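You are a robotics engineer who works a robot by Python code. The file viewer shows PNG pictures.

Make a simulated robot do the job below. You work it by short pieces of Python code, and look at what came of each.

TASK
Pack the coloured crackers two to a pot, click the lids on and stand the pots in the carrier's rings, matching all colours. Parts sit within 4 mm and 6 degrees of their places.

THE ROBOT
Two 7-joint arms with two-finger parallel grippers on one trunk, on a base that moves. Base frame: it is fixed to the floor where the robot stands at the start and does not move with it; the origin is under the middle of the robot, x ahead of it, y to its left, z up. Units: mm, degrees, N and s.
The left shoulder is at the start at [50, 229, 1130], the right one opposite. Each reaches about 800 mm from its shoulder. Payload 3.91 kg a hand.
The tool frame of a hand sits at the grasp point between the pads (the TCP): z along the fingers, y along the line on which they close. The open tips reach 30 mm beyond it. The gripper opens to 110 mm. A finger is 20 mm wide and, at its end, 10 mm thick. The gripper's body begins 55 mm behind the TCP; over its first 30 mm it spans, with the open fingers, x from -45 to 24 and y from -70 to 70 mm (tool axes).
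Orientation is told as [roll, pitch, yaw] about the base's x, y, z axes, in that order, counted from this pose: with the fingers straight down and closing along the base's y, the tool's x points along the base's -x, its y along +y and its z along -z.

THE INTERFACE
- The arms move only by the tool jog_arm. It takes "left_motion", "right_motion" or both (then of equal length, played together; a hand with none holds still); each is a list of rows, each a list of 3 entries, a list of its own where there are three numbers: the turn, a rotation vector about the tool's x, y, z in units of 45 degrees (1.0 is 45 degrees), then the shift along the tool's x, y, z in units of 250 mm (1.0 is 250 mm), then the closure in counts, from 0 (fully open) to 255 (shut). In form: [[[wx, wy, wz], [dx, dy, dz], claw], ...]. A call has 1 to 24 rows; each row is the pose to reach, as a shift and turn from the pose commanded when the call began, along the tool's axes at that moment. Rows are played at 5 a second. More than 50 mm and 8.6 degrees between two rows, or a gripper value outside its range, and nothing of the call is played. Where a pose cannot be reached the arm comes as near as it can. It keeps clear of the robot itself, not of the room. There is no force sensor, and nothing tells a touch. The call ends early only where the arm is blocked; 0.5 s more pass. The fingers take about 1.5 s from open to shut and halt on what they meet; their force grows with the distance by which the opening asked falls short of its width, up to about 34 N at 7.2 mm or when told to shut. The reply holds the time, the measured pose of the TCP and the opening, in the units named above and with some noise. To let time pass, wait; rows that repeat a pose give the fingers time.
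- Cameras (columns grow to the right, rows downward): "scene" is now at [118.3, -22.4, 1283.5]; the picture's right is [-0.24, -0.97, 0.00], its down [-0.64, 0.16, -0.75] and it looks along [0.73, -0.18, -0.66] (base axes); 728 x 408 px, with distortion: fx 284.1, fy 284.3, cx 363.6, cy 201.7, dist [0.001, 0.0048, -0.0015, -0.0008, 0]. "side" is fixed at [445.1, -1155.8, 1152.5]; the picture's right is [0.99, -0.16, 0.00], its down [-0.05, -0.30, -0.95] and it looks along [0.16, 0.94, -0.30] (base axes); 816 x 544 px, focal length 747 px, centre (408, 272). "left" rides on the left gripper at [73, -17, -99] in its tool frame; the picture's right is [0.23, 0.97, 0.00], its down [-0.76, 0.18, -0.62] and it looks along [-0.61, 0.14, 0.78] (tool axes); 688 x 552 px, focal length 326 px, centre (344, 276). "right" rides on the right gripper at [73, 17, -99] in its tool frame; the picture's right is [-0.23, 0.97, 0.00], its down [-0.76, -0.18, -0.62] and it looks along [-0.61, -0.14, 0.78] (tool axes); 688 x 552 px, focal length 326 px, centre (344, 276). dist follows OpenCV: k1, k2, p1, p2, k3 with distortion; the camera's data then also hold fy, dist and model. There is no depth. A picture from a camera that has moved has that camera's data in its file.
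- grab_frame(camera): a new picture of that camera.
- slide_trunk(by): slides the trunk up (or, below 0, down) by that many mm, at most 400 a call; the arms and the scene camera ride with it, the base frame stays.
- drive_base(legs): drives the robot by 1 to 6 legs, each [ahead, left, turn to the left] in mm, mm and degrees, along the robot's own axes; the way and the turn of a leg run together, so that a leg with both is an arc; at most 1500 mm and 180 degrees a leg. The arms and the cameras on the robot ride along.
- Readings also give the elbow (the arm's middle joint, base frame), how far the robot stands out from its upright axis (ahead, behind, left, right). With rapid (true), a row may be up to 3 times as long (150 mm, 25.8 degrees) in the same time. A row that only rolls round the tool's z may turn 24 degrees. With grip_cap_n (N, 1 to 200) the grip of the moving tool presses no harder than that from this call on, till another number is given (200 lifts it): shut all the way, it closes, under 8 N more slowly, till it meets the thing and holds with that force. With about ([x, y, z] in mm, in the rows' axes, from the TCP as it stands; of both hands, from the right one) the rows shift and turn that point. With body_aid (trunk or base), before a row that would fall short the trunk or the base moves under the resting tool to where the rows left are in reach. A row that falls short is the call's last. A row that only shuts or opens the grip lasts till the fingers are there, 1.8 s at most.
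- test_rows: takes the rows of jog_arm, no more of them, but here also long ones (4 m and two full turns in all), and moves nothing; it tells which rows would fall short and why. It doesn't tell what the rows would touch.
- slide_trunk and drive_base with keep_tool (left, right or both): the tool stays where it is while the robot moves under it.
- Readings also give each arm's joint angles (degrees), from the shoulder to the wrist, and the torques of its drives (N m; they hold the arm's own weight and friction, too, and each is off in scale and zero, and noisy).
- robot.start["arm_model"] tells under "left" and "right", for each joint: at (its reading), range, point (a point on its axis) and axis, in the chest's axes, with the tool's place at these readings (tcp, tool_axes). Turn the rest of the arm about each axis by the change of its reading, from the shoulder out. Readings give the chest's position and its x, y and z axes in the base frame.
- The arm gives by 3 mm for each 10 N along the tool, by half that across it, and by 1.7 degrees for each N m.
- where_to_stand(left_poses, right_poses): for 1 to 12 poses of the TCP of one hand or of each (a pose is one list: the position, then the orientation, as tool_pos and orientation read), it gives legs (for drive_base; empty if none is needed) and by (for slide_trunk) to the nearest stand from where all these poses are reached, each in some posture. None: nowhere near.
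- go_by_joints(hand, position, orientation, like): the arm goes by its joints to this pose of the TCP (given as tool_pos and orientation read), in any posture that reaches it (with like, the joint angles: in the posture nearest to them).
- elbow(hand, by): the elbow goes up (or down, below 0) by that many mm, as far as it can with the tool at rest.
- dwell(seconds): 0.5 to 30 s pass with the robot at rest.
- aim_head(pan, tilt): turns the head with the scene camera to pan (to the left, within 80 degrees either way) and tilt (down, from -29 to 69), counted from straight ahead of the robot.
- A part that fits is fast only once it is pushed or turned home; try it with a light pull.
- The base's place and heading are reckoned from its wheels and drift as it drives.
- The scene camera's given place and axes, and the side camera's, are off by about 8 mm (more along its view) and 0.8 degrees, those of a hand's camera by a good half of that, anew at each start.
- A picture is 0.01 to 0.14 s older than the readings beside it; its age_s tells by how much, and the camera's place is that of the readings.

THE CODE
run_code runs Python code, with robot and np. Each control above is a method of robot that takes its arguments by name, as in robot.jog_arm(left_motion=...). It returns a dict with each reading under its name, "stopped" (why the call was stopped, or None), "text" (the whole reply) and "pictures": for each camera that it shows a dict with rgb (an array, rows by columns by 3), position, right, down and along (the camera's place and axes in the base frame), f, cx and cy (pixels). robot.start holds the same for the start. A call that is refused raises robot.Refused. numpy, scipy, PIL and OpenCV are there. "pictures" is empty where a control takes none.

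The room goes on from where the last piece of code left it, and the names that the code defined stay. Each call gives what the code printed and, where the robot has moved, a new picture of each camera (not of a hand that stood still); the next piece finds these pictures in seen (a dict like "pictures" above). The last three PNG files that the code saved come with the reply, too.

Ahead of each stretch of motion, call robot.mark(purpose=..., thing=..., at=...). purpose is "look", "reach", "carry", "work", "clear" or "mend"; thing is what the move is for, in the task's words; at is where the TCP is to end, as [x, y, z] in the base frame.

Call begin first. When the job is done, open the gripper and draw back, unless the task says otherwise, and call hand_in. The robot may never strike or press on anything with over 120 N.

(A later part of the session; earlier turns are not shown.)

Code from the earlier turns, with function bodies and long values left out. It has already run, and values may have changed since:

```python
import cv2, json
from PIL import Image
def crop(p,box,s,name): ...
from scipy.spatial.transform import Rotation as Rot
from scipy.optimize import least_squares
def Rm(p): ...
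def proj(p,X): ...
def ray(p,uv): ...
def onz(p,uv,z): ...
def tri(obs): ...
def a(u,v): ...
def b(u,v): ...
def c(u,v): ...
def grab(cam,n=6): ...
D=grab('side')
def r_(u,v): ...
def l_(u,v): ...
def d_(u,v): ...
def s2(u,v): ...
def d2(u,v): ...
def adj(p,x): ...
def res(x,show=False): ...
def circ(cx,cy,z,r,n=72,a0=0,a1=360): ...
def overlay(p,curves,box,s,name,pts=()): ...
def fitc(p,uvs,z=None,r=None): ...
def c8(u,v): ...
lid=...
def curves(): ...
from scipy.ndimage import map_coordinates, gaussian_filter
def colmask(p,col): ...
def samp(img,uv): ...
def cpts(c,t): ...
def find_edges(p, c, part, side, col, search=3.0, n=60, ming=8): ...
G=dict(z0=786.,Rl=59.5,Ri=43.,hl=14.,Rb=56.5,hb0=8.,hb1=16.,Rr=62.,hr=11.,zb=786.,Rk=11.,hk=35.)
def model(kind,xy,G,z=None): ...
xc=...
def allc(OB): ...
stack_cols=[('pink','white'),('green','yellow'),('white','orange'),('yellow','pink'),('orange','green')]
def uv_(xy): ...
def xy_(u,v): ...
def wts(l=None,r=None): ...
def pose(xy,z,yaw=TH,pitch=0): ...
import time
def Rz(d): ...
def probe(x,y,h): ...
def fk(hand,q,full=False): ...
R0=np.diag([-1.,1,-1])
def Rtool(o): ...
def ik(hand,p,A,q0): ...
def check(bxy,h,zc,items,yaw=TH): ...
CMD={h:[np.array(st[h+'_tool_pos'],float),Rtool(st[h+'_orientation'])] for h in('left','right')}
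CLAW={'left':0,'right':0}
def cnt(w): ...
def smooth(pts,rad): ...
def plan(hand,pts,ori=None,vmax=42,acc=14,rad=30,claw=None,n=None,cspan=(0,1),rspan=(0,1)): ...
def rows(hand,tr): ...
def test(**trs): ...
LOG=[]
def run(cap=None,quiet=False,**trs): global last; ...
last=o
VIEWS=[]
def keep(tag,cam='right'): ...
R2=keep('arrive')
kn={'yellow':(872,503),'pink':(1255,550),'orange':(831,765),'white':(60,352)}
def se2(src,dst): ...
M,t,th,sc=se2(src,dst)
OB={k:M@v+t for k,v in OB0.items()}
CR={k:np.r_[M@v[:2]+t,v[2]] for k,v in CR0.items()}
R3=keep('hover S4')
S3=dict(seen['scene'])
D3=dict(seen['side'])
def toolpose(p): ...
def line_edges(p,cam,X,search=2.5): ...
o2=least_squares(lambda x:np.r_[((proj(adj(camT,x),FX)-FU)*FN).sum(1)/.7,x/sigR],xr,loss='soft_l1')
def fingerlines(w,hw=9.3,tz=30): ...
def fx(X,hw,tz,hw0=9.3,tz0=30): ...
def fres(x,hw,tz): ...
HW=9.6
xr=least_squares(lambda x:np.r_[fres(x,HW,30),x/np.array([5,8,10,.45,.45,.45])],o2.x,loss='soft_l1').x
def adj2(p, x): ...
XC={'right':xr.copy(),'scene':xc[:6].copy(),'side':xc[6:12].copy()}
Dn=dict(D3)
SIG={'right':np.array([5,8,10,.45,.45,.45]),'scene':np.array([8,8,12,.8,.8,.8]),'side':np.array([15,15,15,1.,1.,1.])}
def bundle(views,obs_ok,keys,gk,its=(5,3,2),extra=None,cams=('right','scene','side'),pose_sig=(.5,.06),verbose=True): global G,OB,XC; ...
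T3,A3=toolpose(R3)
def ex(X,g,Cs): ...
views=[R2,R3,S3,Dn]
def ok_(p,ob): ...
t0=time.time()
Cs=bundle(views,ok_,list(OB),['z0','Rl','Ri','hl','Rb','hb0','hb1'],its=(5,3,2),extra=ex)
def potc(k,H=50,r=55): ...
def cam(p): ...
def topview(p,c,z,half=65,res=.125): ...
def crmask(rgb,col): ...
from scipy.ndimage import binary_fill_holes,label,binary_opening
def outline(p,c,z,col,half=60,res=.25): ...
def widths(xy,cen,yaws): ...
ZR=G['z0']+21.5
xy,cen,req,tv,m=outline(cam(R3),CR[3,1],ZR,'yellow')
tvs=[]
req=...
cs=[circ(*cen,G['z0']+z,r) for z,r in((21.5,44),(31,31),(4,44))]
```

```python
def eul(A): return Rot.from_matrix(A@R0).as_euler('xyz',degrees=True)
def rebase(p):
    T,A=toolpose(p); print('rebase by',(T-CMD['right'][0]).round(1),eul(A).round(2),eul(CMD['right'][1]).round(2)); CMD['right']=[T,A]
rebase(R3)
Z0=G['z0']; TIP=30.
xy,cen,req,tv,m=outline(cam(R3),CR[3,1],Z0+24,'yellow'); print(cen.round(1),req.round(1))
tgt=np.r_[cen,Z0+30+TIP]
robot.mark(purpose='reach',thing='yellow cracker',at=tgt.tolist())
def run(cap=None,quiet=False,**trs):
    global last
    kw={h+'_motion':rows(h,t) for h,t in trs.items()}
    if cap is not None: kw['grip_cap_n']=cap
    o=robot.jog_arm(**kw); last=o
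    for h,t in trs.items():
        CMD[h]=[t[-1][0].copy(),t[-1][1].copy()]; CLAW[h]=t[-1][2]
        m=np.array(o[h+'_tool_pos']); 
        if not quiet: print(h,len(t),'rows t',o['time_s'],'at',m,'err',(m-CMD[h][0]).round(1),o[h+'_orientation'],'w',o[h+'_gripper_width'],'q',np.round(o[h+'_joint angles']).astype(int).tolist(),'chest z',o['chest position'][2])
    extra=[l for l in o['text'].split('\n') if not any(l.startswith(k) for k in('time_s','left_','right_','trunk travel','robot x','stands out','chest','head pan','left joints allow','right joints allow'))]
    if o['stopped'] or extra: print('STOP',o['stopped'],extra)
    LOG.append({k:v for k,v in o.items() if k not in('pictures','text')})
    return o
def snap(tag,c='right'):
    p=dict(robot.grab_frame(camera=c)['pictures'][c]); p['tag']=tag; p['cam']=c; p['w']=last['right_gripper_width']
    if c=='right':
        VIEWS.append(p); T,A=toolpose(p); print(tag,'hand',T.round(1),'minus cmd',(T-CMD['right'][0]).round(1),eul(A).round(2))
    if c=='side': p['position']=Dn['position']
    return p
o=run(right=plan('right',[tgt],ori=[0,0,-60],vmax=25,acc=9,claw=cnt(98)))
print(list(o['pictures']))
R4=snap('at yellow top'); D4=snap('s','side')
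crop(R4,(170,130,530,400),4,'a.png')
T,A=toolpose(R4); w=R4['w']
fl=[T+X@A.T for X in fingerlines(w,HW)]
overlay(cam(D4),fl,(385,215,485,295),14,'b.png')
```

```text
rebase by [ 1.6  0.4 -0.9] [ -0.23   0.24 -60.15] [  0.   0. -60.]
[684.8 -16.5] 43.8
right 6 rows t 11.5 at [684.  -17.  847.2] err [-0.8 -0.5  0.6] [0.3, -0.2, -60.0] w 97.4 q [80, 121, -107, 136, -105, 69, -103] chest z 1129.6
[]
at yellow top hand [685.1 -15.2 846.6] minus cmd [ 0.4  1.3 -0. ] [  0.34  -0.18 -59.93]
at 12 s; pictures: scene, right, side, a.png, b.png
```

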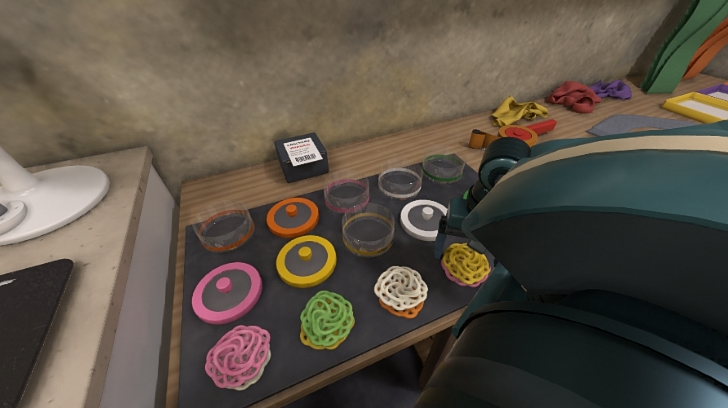

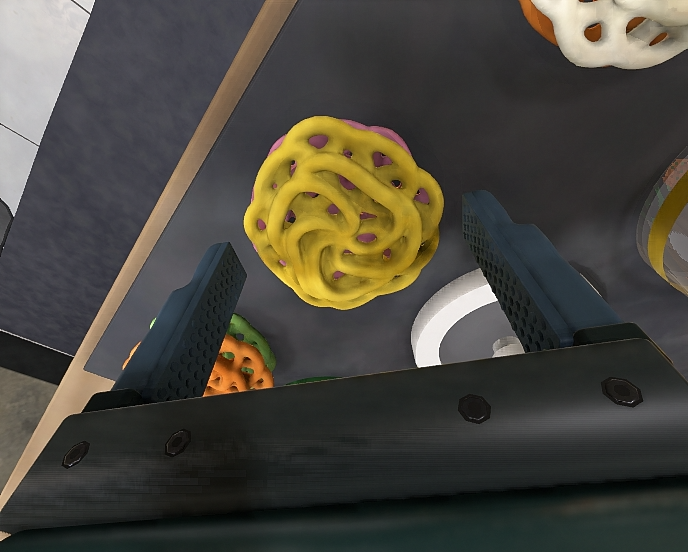

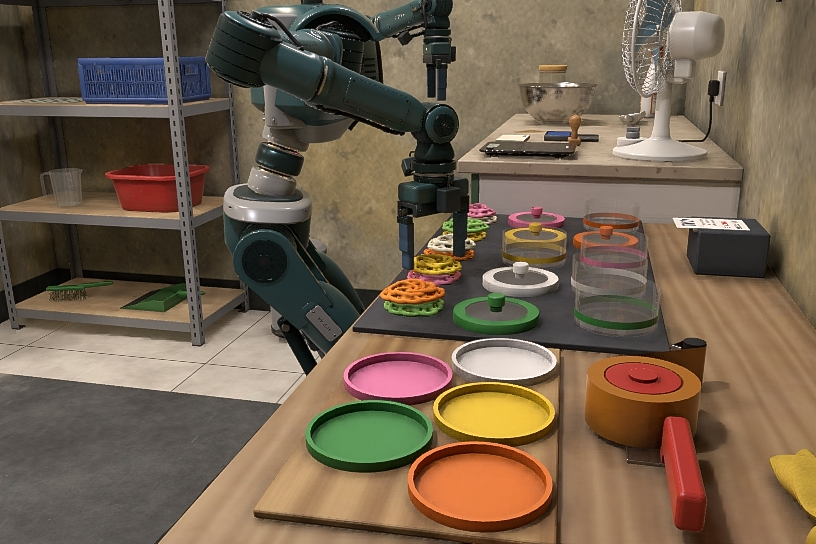

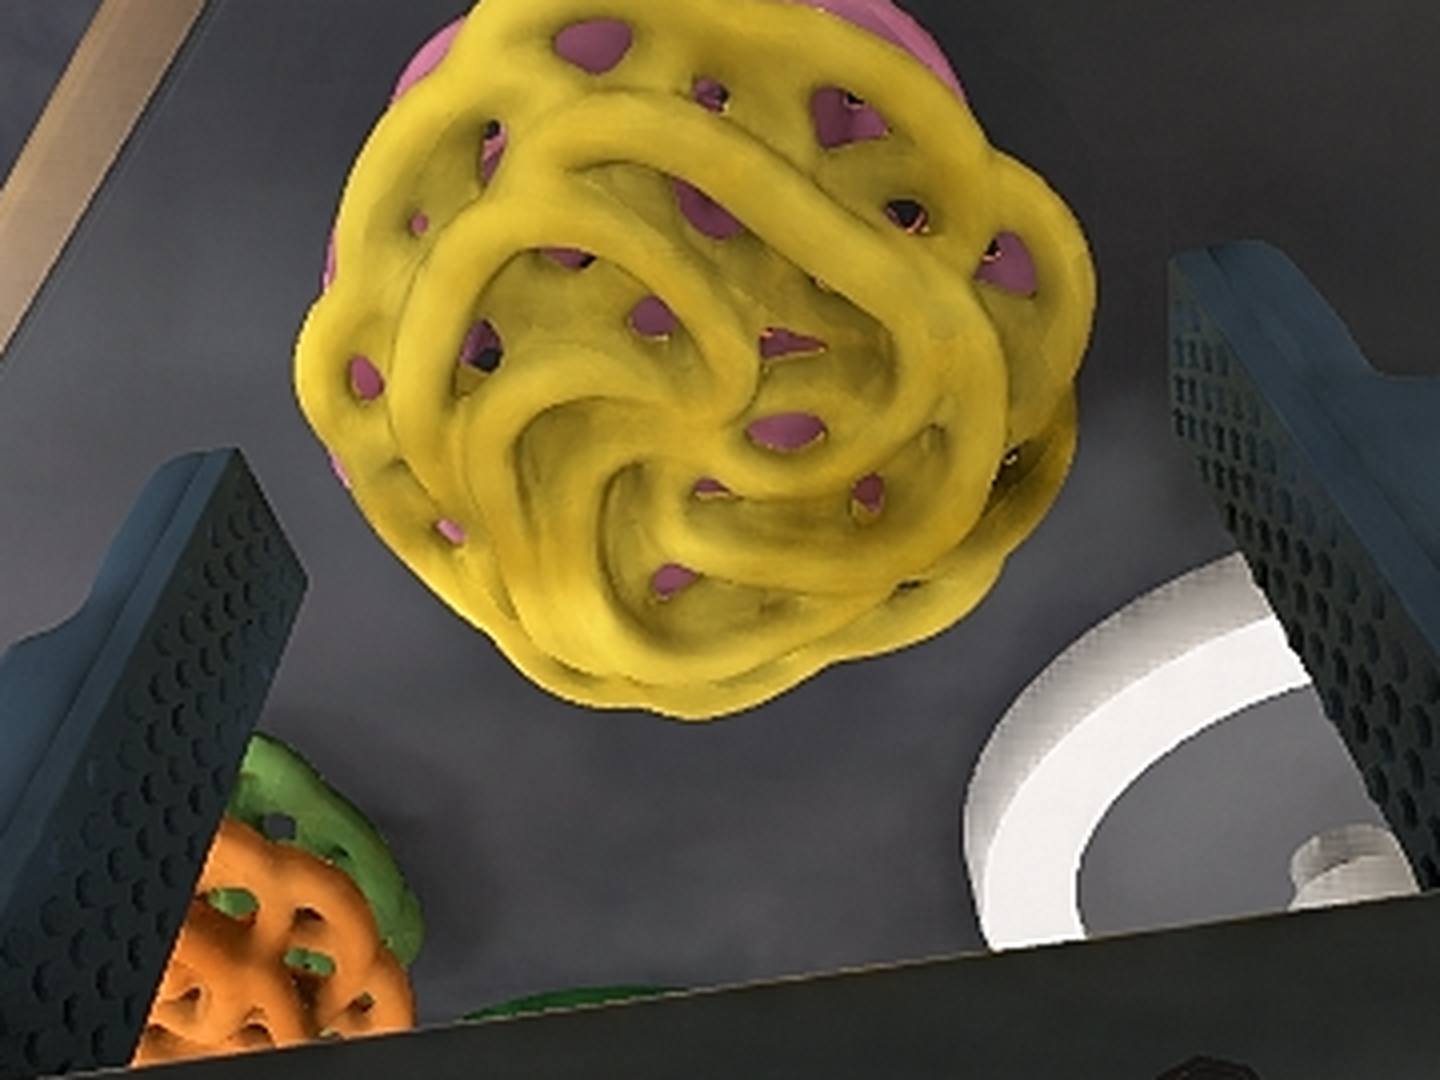

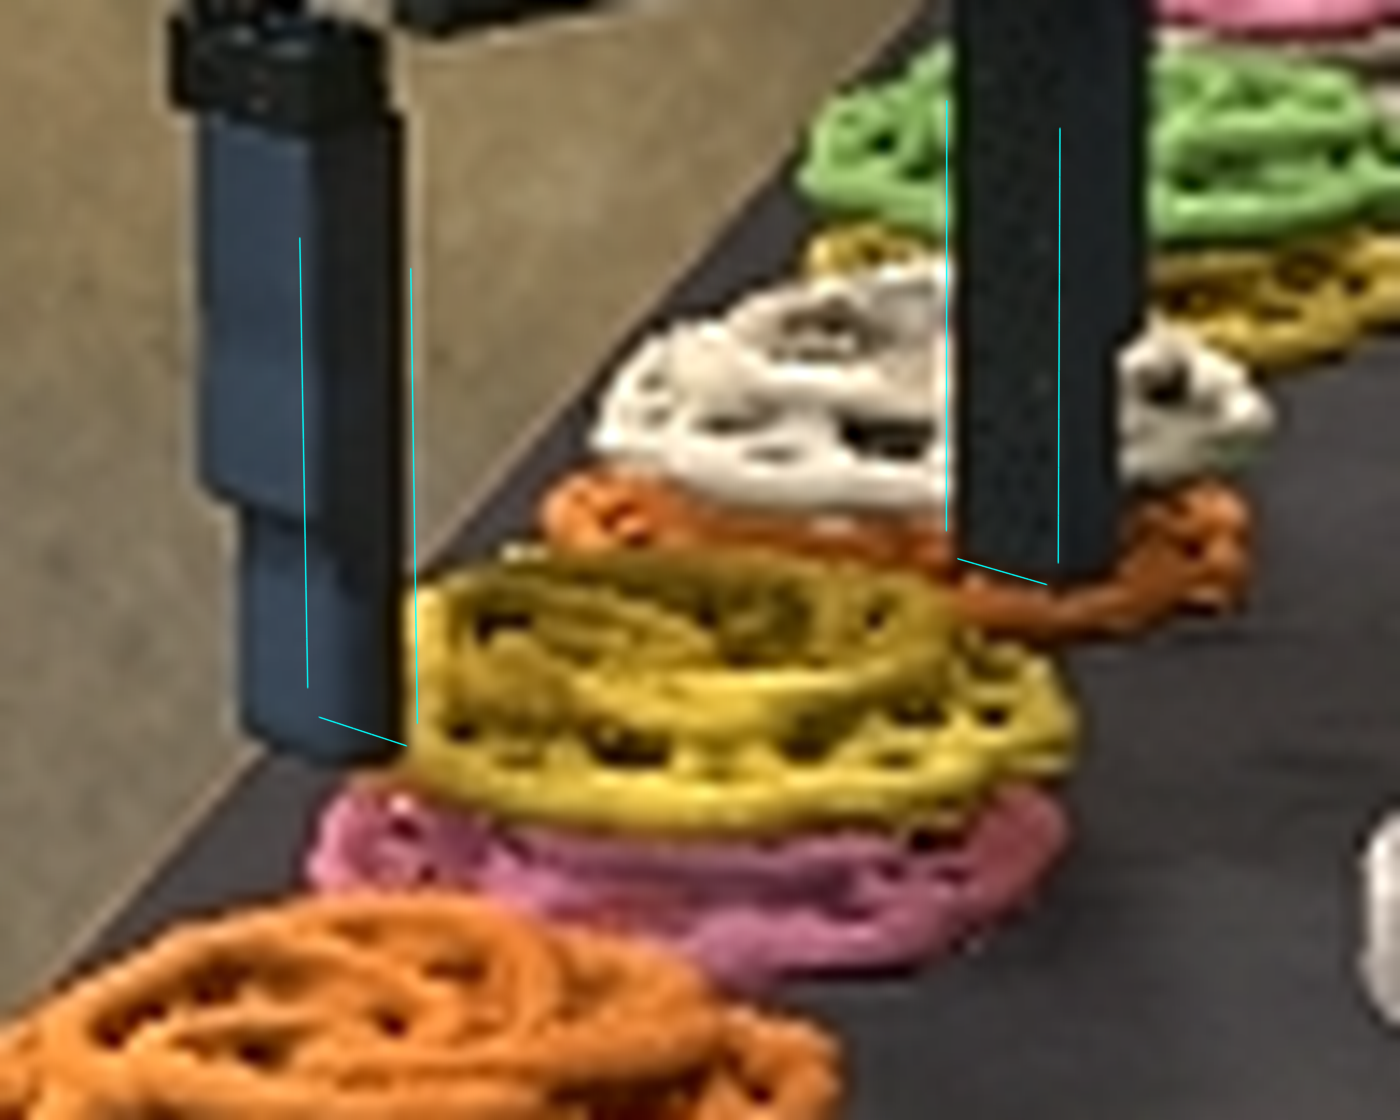

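```python
from scipy.ndimage import uniform_filter
zs=np.arange(Z0+10,Z0+48,.5); cst=[]
for z in zs:
    A_=topview(cam(R3),cen,z,55,.5).astype(float); B_=topview(cam(R4),cen,z,55,.5).astype(float)
    a1=gaussian_filter(np.log(A_[...,1]+10),.7); b1=gaussian_filter(np.log(B_[...,1]+10),.7)
    a1-=gaussian_filter(a1,4); b1-=gaussian_filter(b1,4)
    f=lambda x:gaussian_filter(x,5)
    cst.append(f(a1*b1)/np.sqrt(f(a1*a1)*f(b1*b1)+1e-9))
cst=np.array(cst); Hh=zs[cst.argmax(0)]-Z0; Q=cst.max(0)
g=np.arange(-55,55,.5); rr=np.hypot(g[:,None],g[None])
for r0 in range(0,48,4):
    k=(rr>=r0)&(rr<r0+4)&(Q>.7); print(r0,k.sum(),np.percentile(Hh[k],[10,50,90]) if k.sum() else '')
col=cv2.applyColorMap(np.clip((Hh-16)/24*255,0,255).astype(np.uint8),cv2.COLORMAP_JET)[...,::-1].copy(); col[(Q<.6)|(rr>50)]=0
Image.fromarray(np.hstack([cv2.resize(col,(880,880),interpolation=cv2.INTER_NEAREST),topview(cam(R4),cen,Z0+28,55,.125)])).save('a.png')
print('tip z above mat',toolpose(R4)[0][2]-30-Z0)
```

```text
0 97 [25.  27.  27.5]
4 362 [24. 26. 28.]
8 676 [23.   24.5  29.75]
12 969 [23.  25.  31.5]
16 1075 [24.  27.  32.5]
20 1463 [23.  27.  31.5]
24 1687 [21.  26.5 32. ]
28 1788 [21.  26.  32.5]
32 1715 [20.  24.  29.5]
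36 2567 [16.5 22.  28.5]
40 3224 [16.  25.  29.5]
44 3513 [16.5 25.  29.5]
tip z above mat 29.995886311815752
at 12 s; pictures: a.png
```

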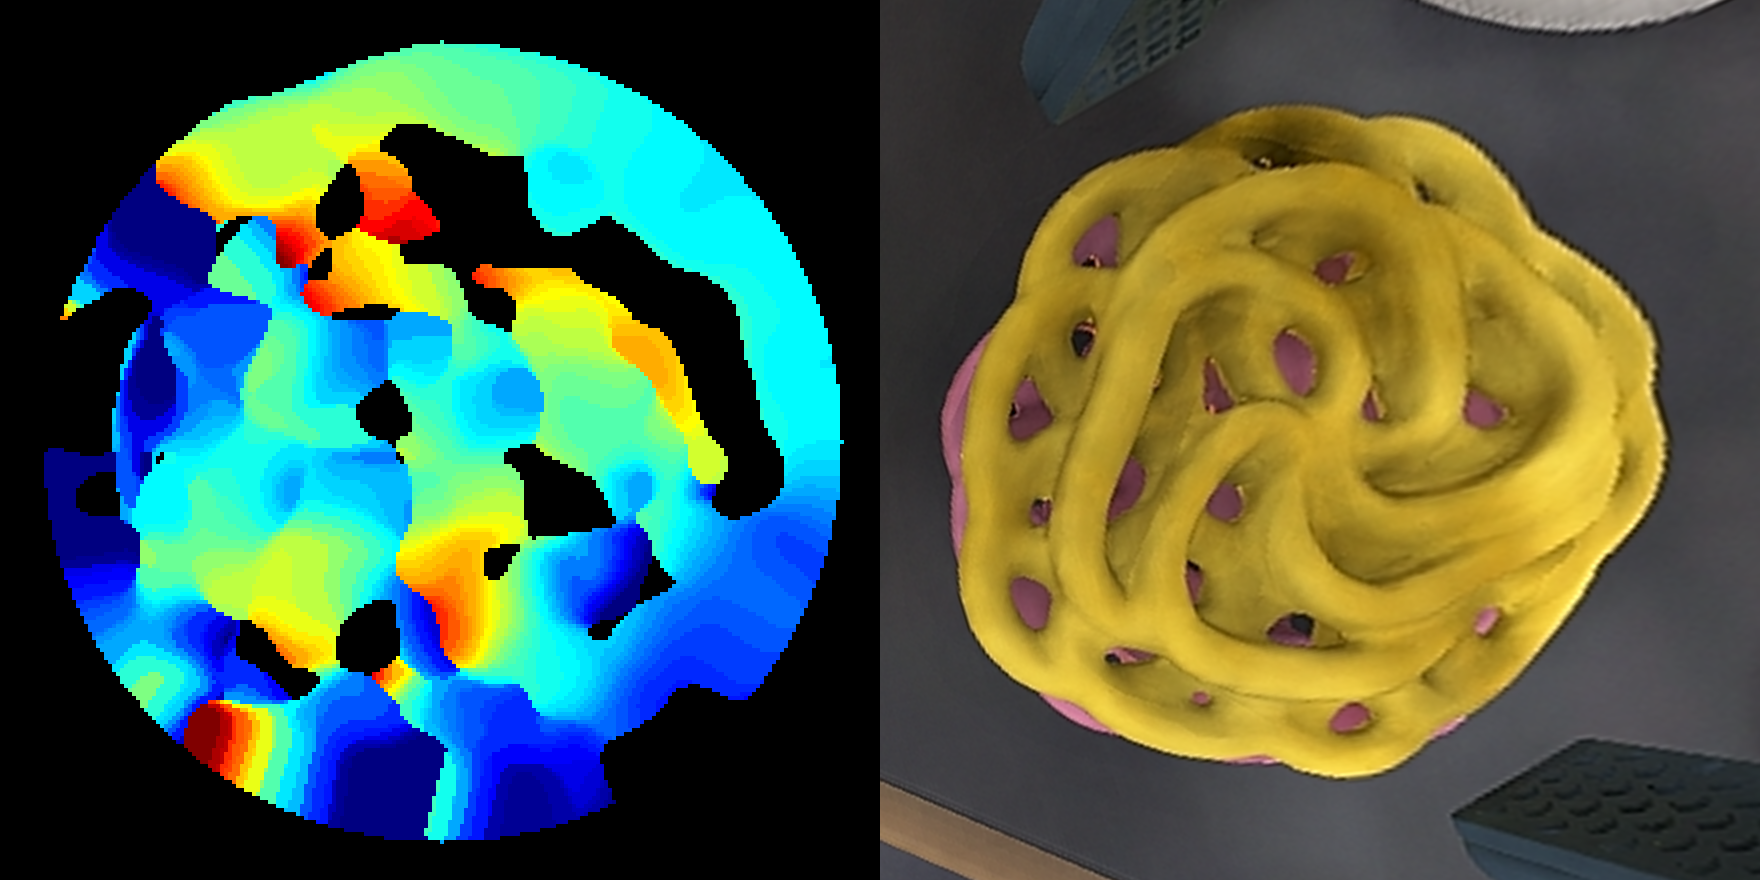

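```python
def grip(c,cap=None,n=1): 
    p,A=CMD['right']; return run(cap=cap,right=[(p,A,c)]*n)
grip(255,cap=4)
R5=snap('gripped yellow'); D5=snap('s','side')
crop(R5,(170,90,530,360),4,'a.png')
crop(D5,(385,215,485,295),12,'b.png')
```

```text
right 1 rows t 13.7 at [684.8 -16.7 848.6] err [ 0.  -0.2  2. ] [0.2, -0.2, -60.0] w 72.5 q [80, 121, -106, 136, -105, 69, -103] chest z 1129.6
gripped yellow hand [685.3 -15.6 847.9] minus cmd [0.5 0.9 1.2] [  0.24  -0.27 -59.92]
at 14 s; pictures: scene, right, side, a.png, b.png
```

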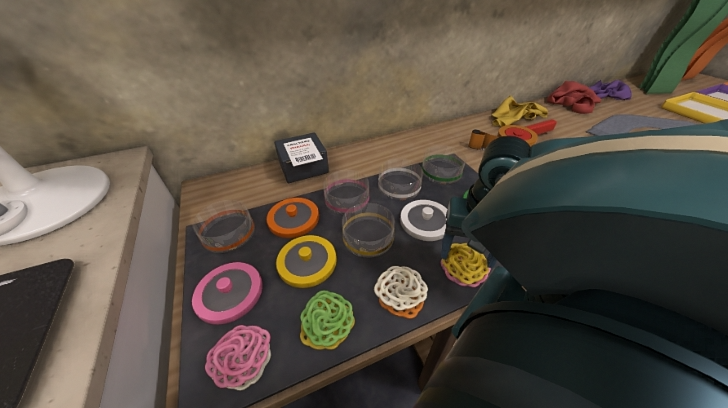

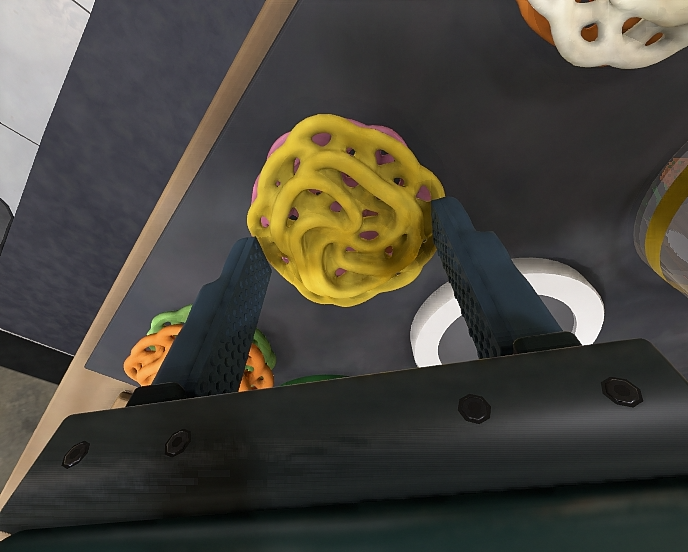

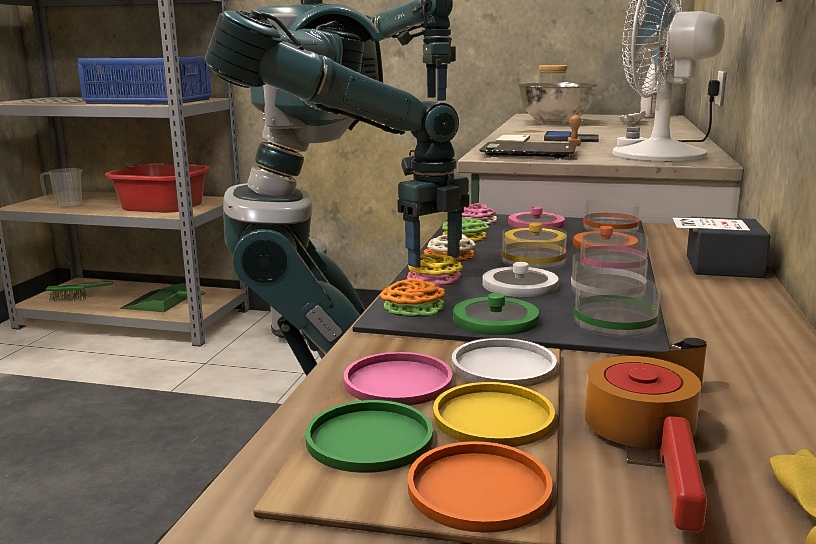

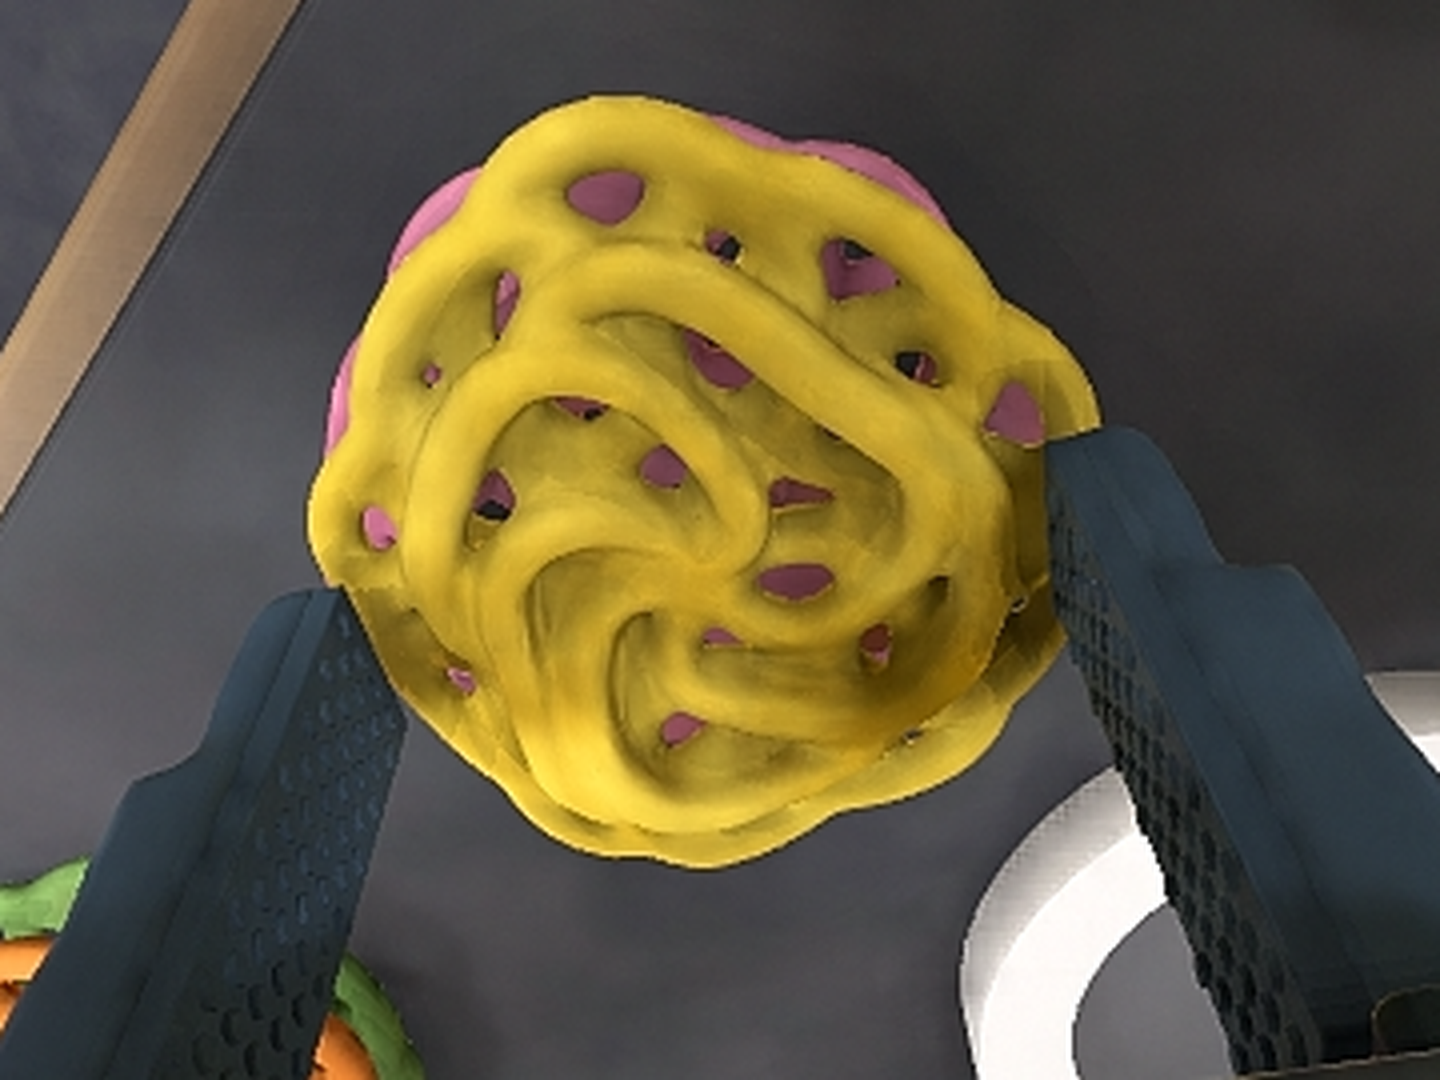

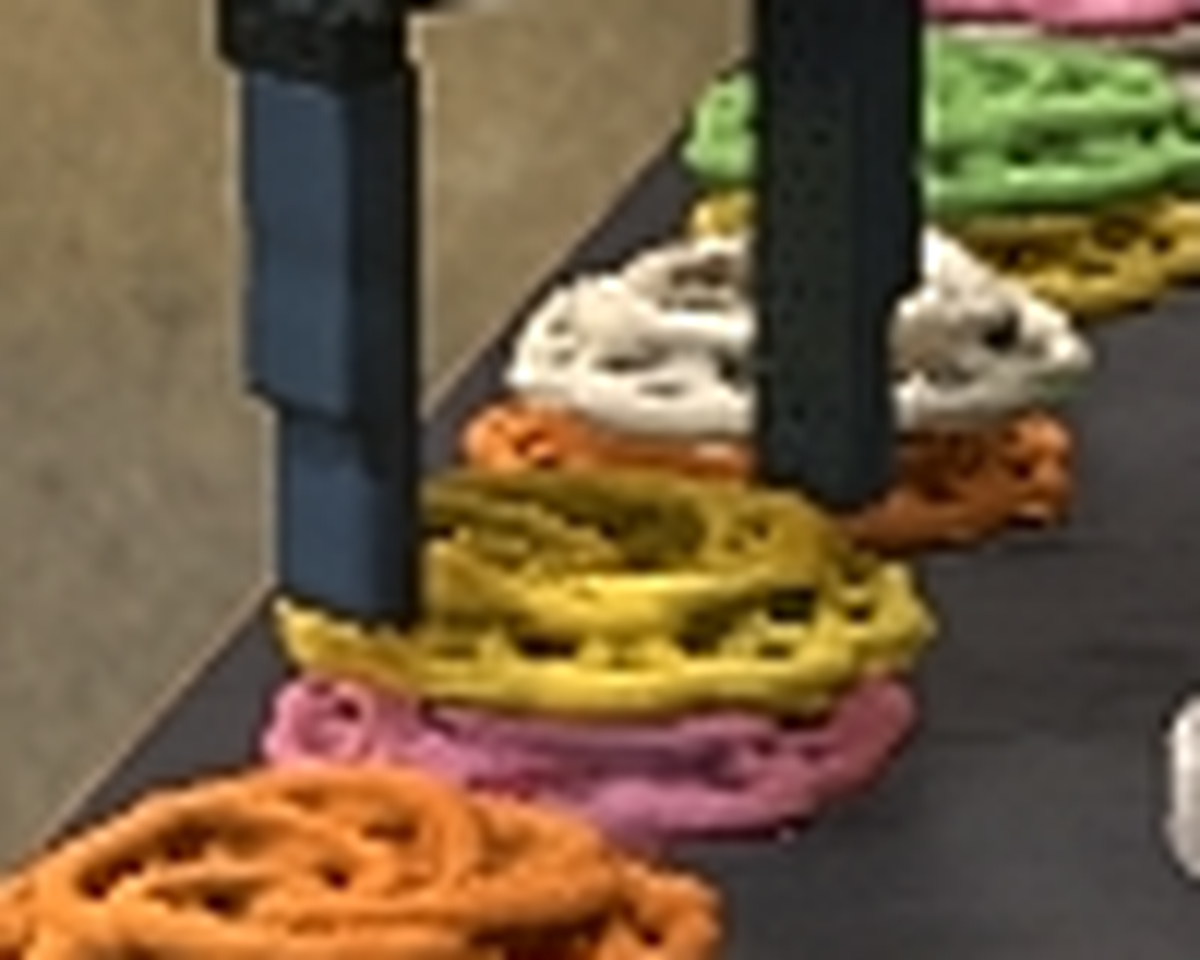

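```python
xy,cen,req,tv,m=outline(cam(R4),cen,Z0+24,'yellow'); print(cen.round(1),req.round(1),widths(xy,cen,[-70,-60,-50,-40]))
tgt=np.r_[cen+[0.3,0],Z0+19+TIP]
robot.mark(purpose='mend',thing='yellow cracker',at=tgt.tolist())
p,A=CMD['right']; c_=cnt(98); CLAW['right']=c_
tr=[(p,A,c_)]+plan('right',[tgt],vmax=8,acc=5)
tr+=[(tr[-1][0],A,255)]
run(cap=4,right=tr)
R6=snap('gripped yellow rim'); D6=snap('s','side')
crop(R6,(170,90,530,360),4,'a.png')
crop(D6,(385,215,485,295),12,'b.png')
```

```text
[685.4 -16.2] 43.9 [(-70, np.float64(86.7), np.float64(86.7), np.float64(-0.6)), (-60, np.float64(86.4), np.float64(86.5), np.float64(0.5)), (-50, np.float64(85.9), np.float64(85.9), np.float64(1.3)), (-40, np.float64(85.3), np.float64(85.3), np.float64(1.3))]
right 5 rows t 16.6 at [684.6 -16.9 836.1] err [-1.1 -0.7  0.5] [0.2, -0.2, -60.0] w 83.4 q [80, 120, -108, 135, -107, 67, -102] chest z 1129.6
gripped yellow rim hand [687.6 -15.6 834.8] minus cmd [ 2.   0.6 -0.8] [  0.27  -0.3  -59.85]
at 17 s; pictures: scene, right, side, a.png, b.png
```

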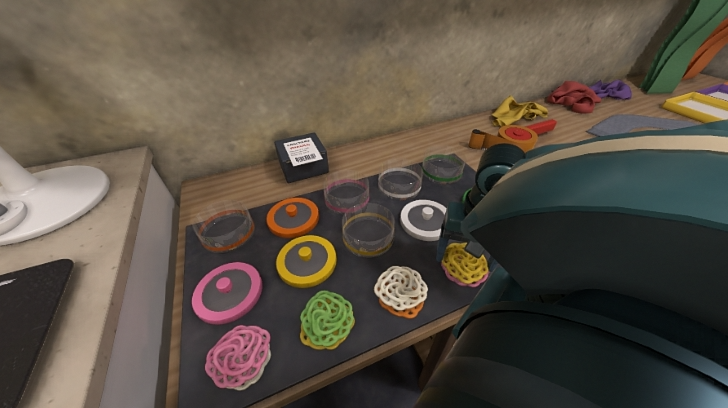

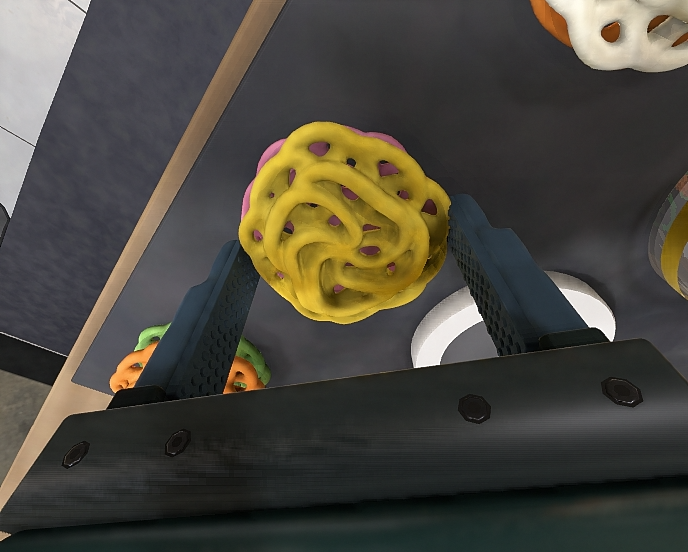

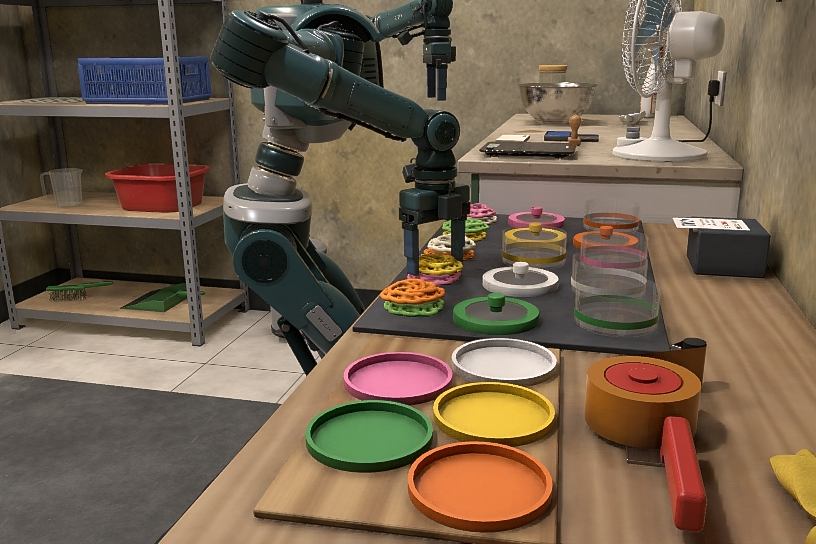

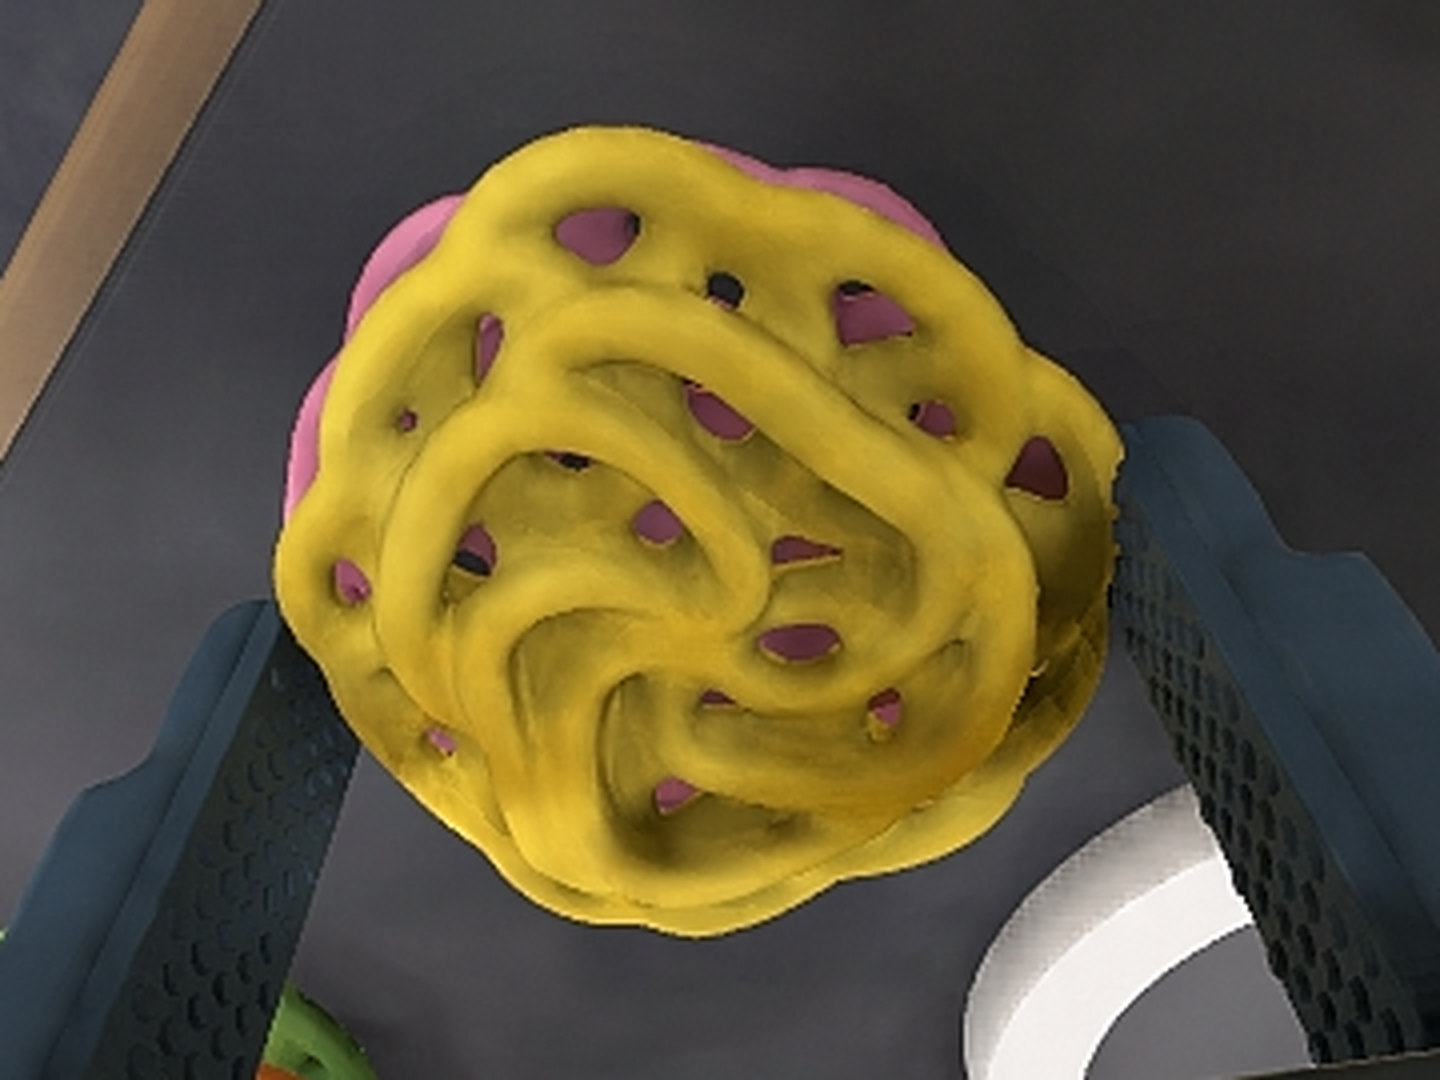

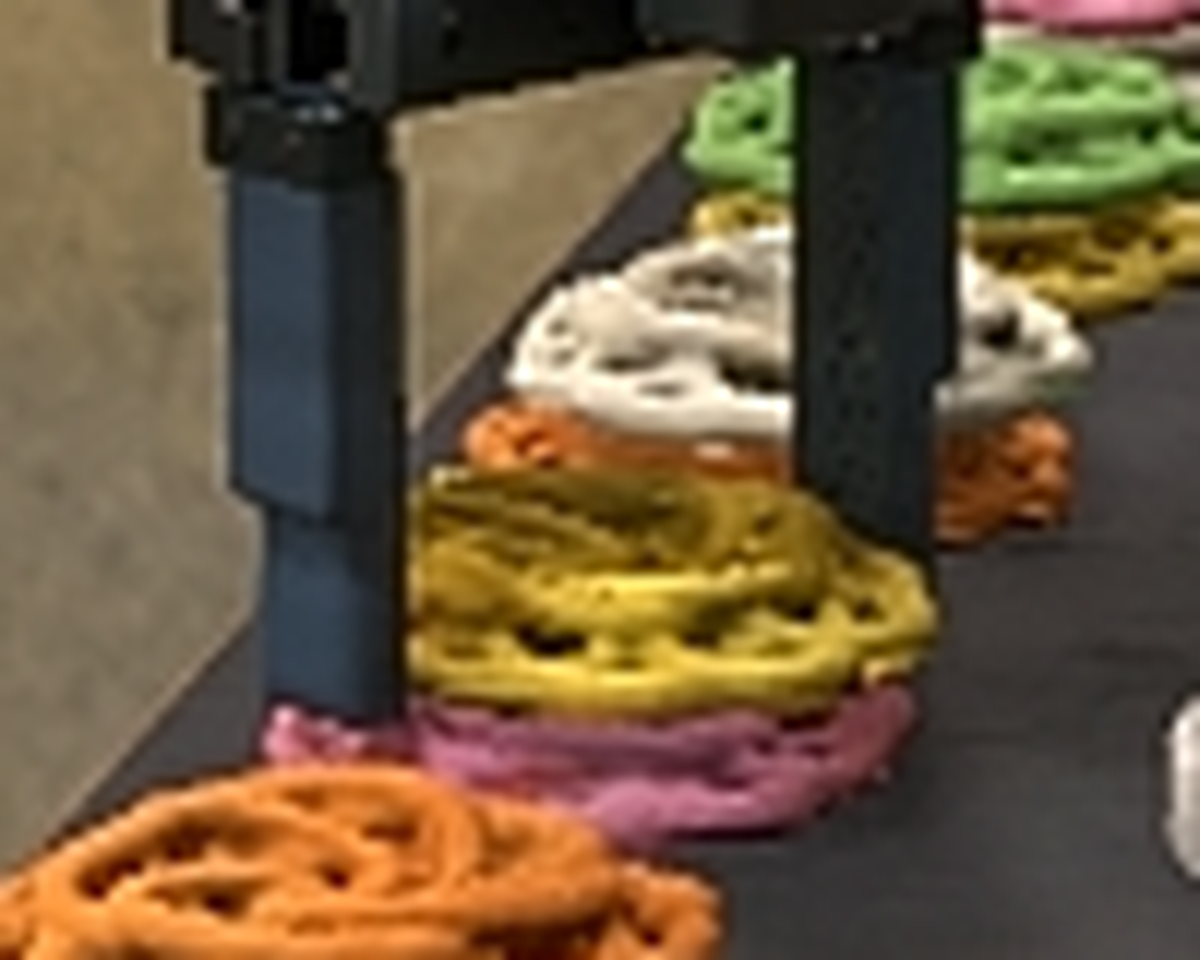

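```python
def tcam(p):
    # camera in an upright frame that rides with the tool (origin TCP, axes: base axes turned by nothing)
    q=adj(p,XC['right']); T,A=toolpose(p); q['position']=q['position']-T; return q
def inhand(p,col,ztip=5.5):
    xy,cen,req,tv,m=outline(tcam(p),[0,0],-TIP+ztip,col)
    (mx,my),mr=cv2.minEnclosingCircle(xy.astype(np.float32)); mid=(cen+[mx,my])/2
    print('in hand: centroid',cen.round(1),'r',req.round(1),'circle',round(mx,1),round(my,1),round(mr,1),'max r from mid',np.hypot(*(xy-mid).T).max().round(1))
    return mid,xy
mid,xy=inhand(R6,'yellow')
p=CMD['right'][0]; tgt=np.r_[OB['pot','yellow']-mid,Z0+56+TIP]
tr=plan('right',[np.r_[p[:2],Z0+76+TIP],np.r_[tgt[:2],Z0+76+TIP],tgt],rad=[35,30],vmax=38,acc=10)
print(test(right=tr)['text'])
robot.mark(purpose='carry',thing='yellow cracker',at=tgt.tolist())
run(right=tr)
R7=snap('over yellow pot'); D7=snap('s','side')
mid,xy=inhand(R7,'yellow')
overlay(cam(R7),[circ(*cc) for cc,_,_ in model('pot',OB['pot','yellow'],G)[:2]]+potc('yellow',50,54.8),(150,40,550,360),4,'a.png')
crop(D7,(470,170,600,280),10,'b.png')
```

```text
in hand: centroid [-0.  -0.2] r 43.3 circle -3.5 -1.1 48.1 max r from mid 48.3
every row is in reach
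right 10 rows t 19.0 at [876.5  54.9 873.2] err [-0.5  0.4  0.6] [0.2, -0.2, -60.0] w 83.4 q [81, 80, -93, 115, -97, 80, -83] chest z 1130.0
over yellow pot hand [878.5  55.6 872.3] minus cmd [ 1.5  1.1 -0.4] [  0.16  -0.23 -59.86]
in hand: centroid [0.6 0.7] r 43.1 circle -3.9 -1.1 47.9 max r from mid 48.0
at 19 s; pictures: scene, right, side, a.png, b.png
```

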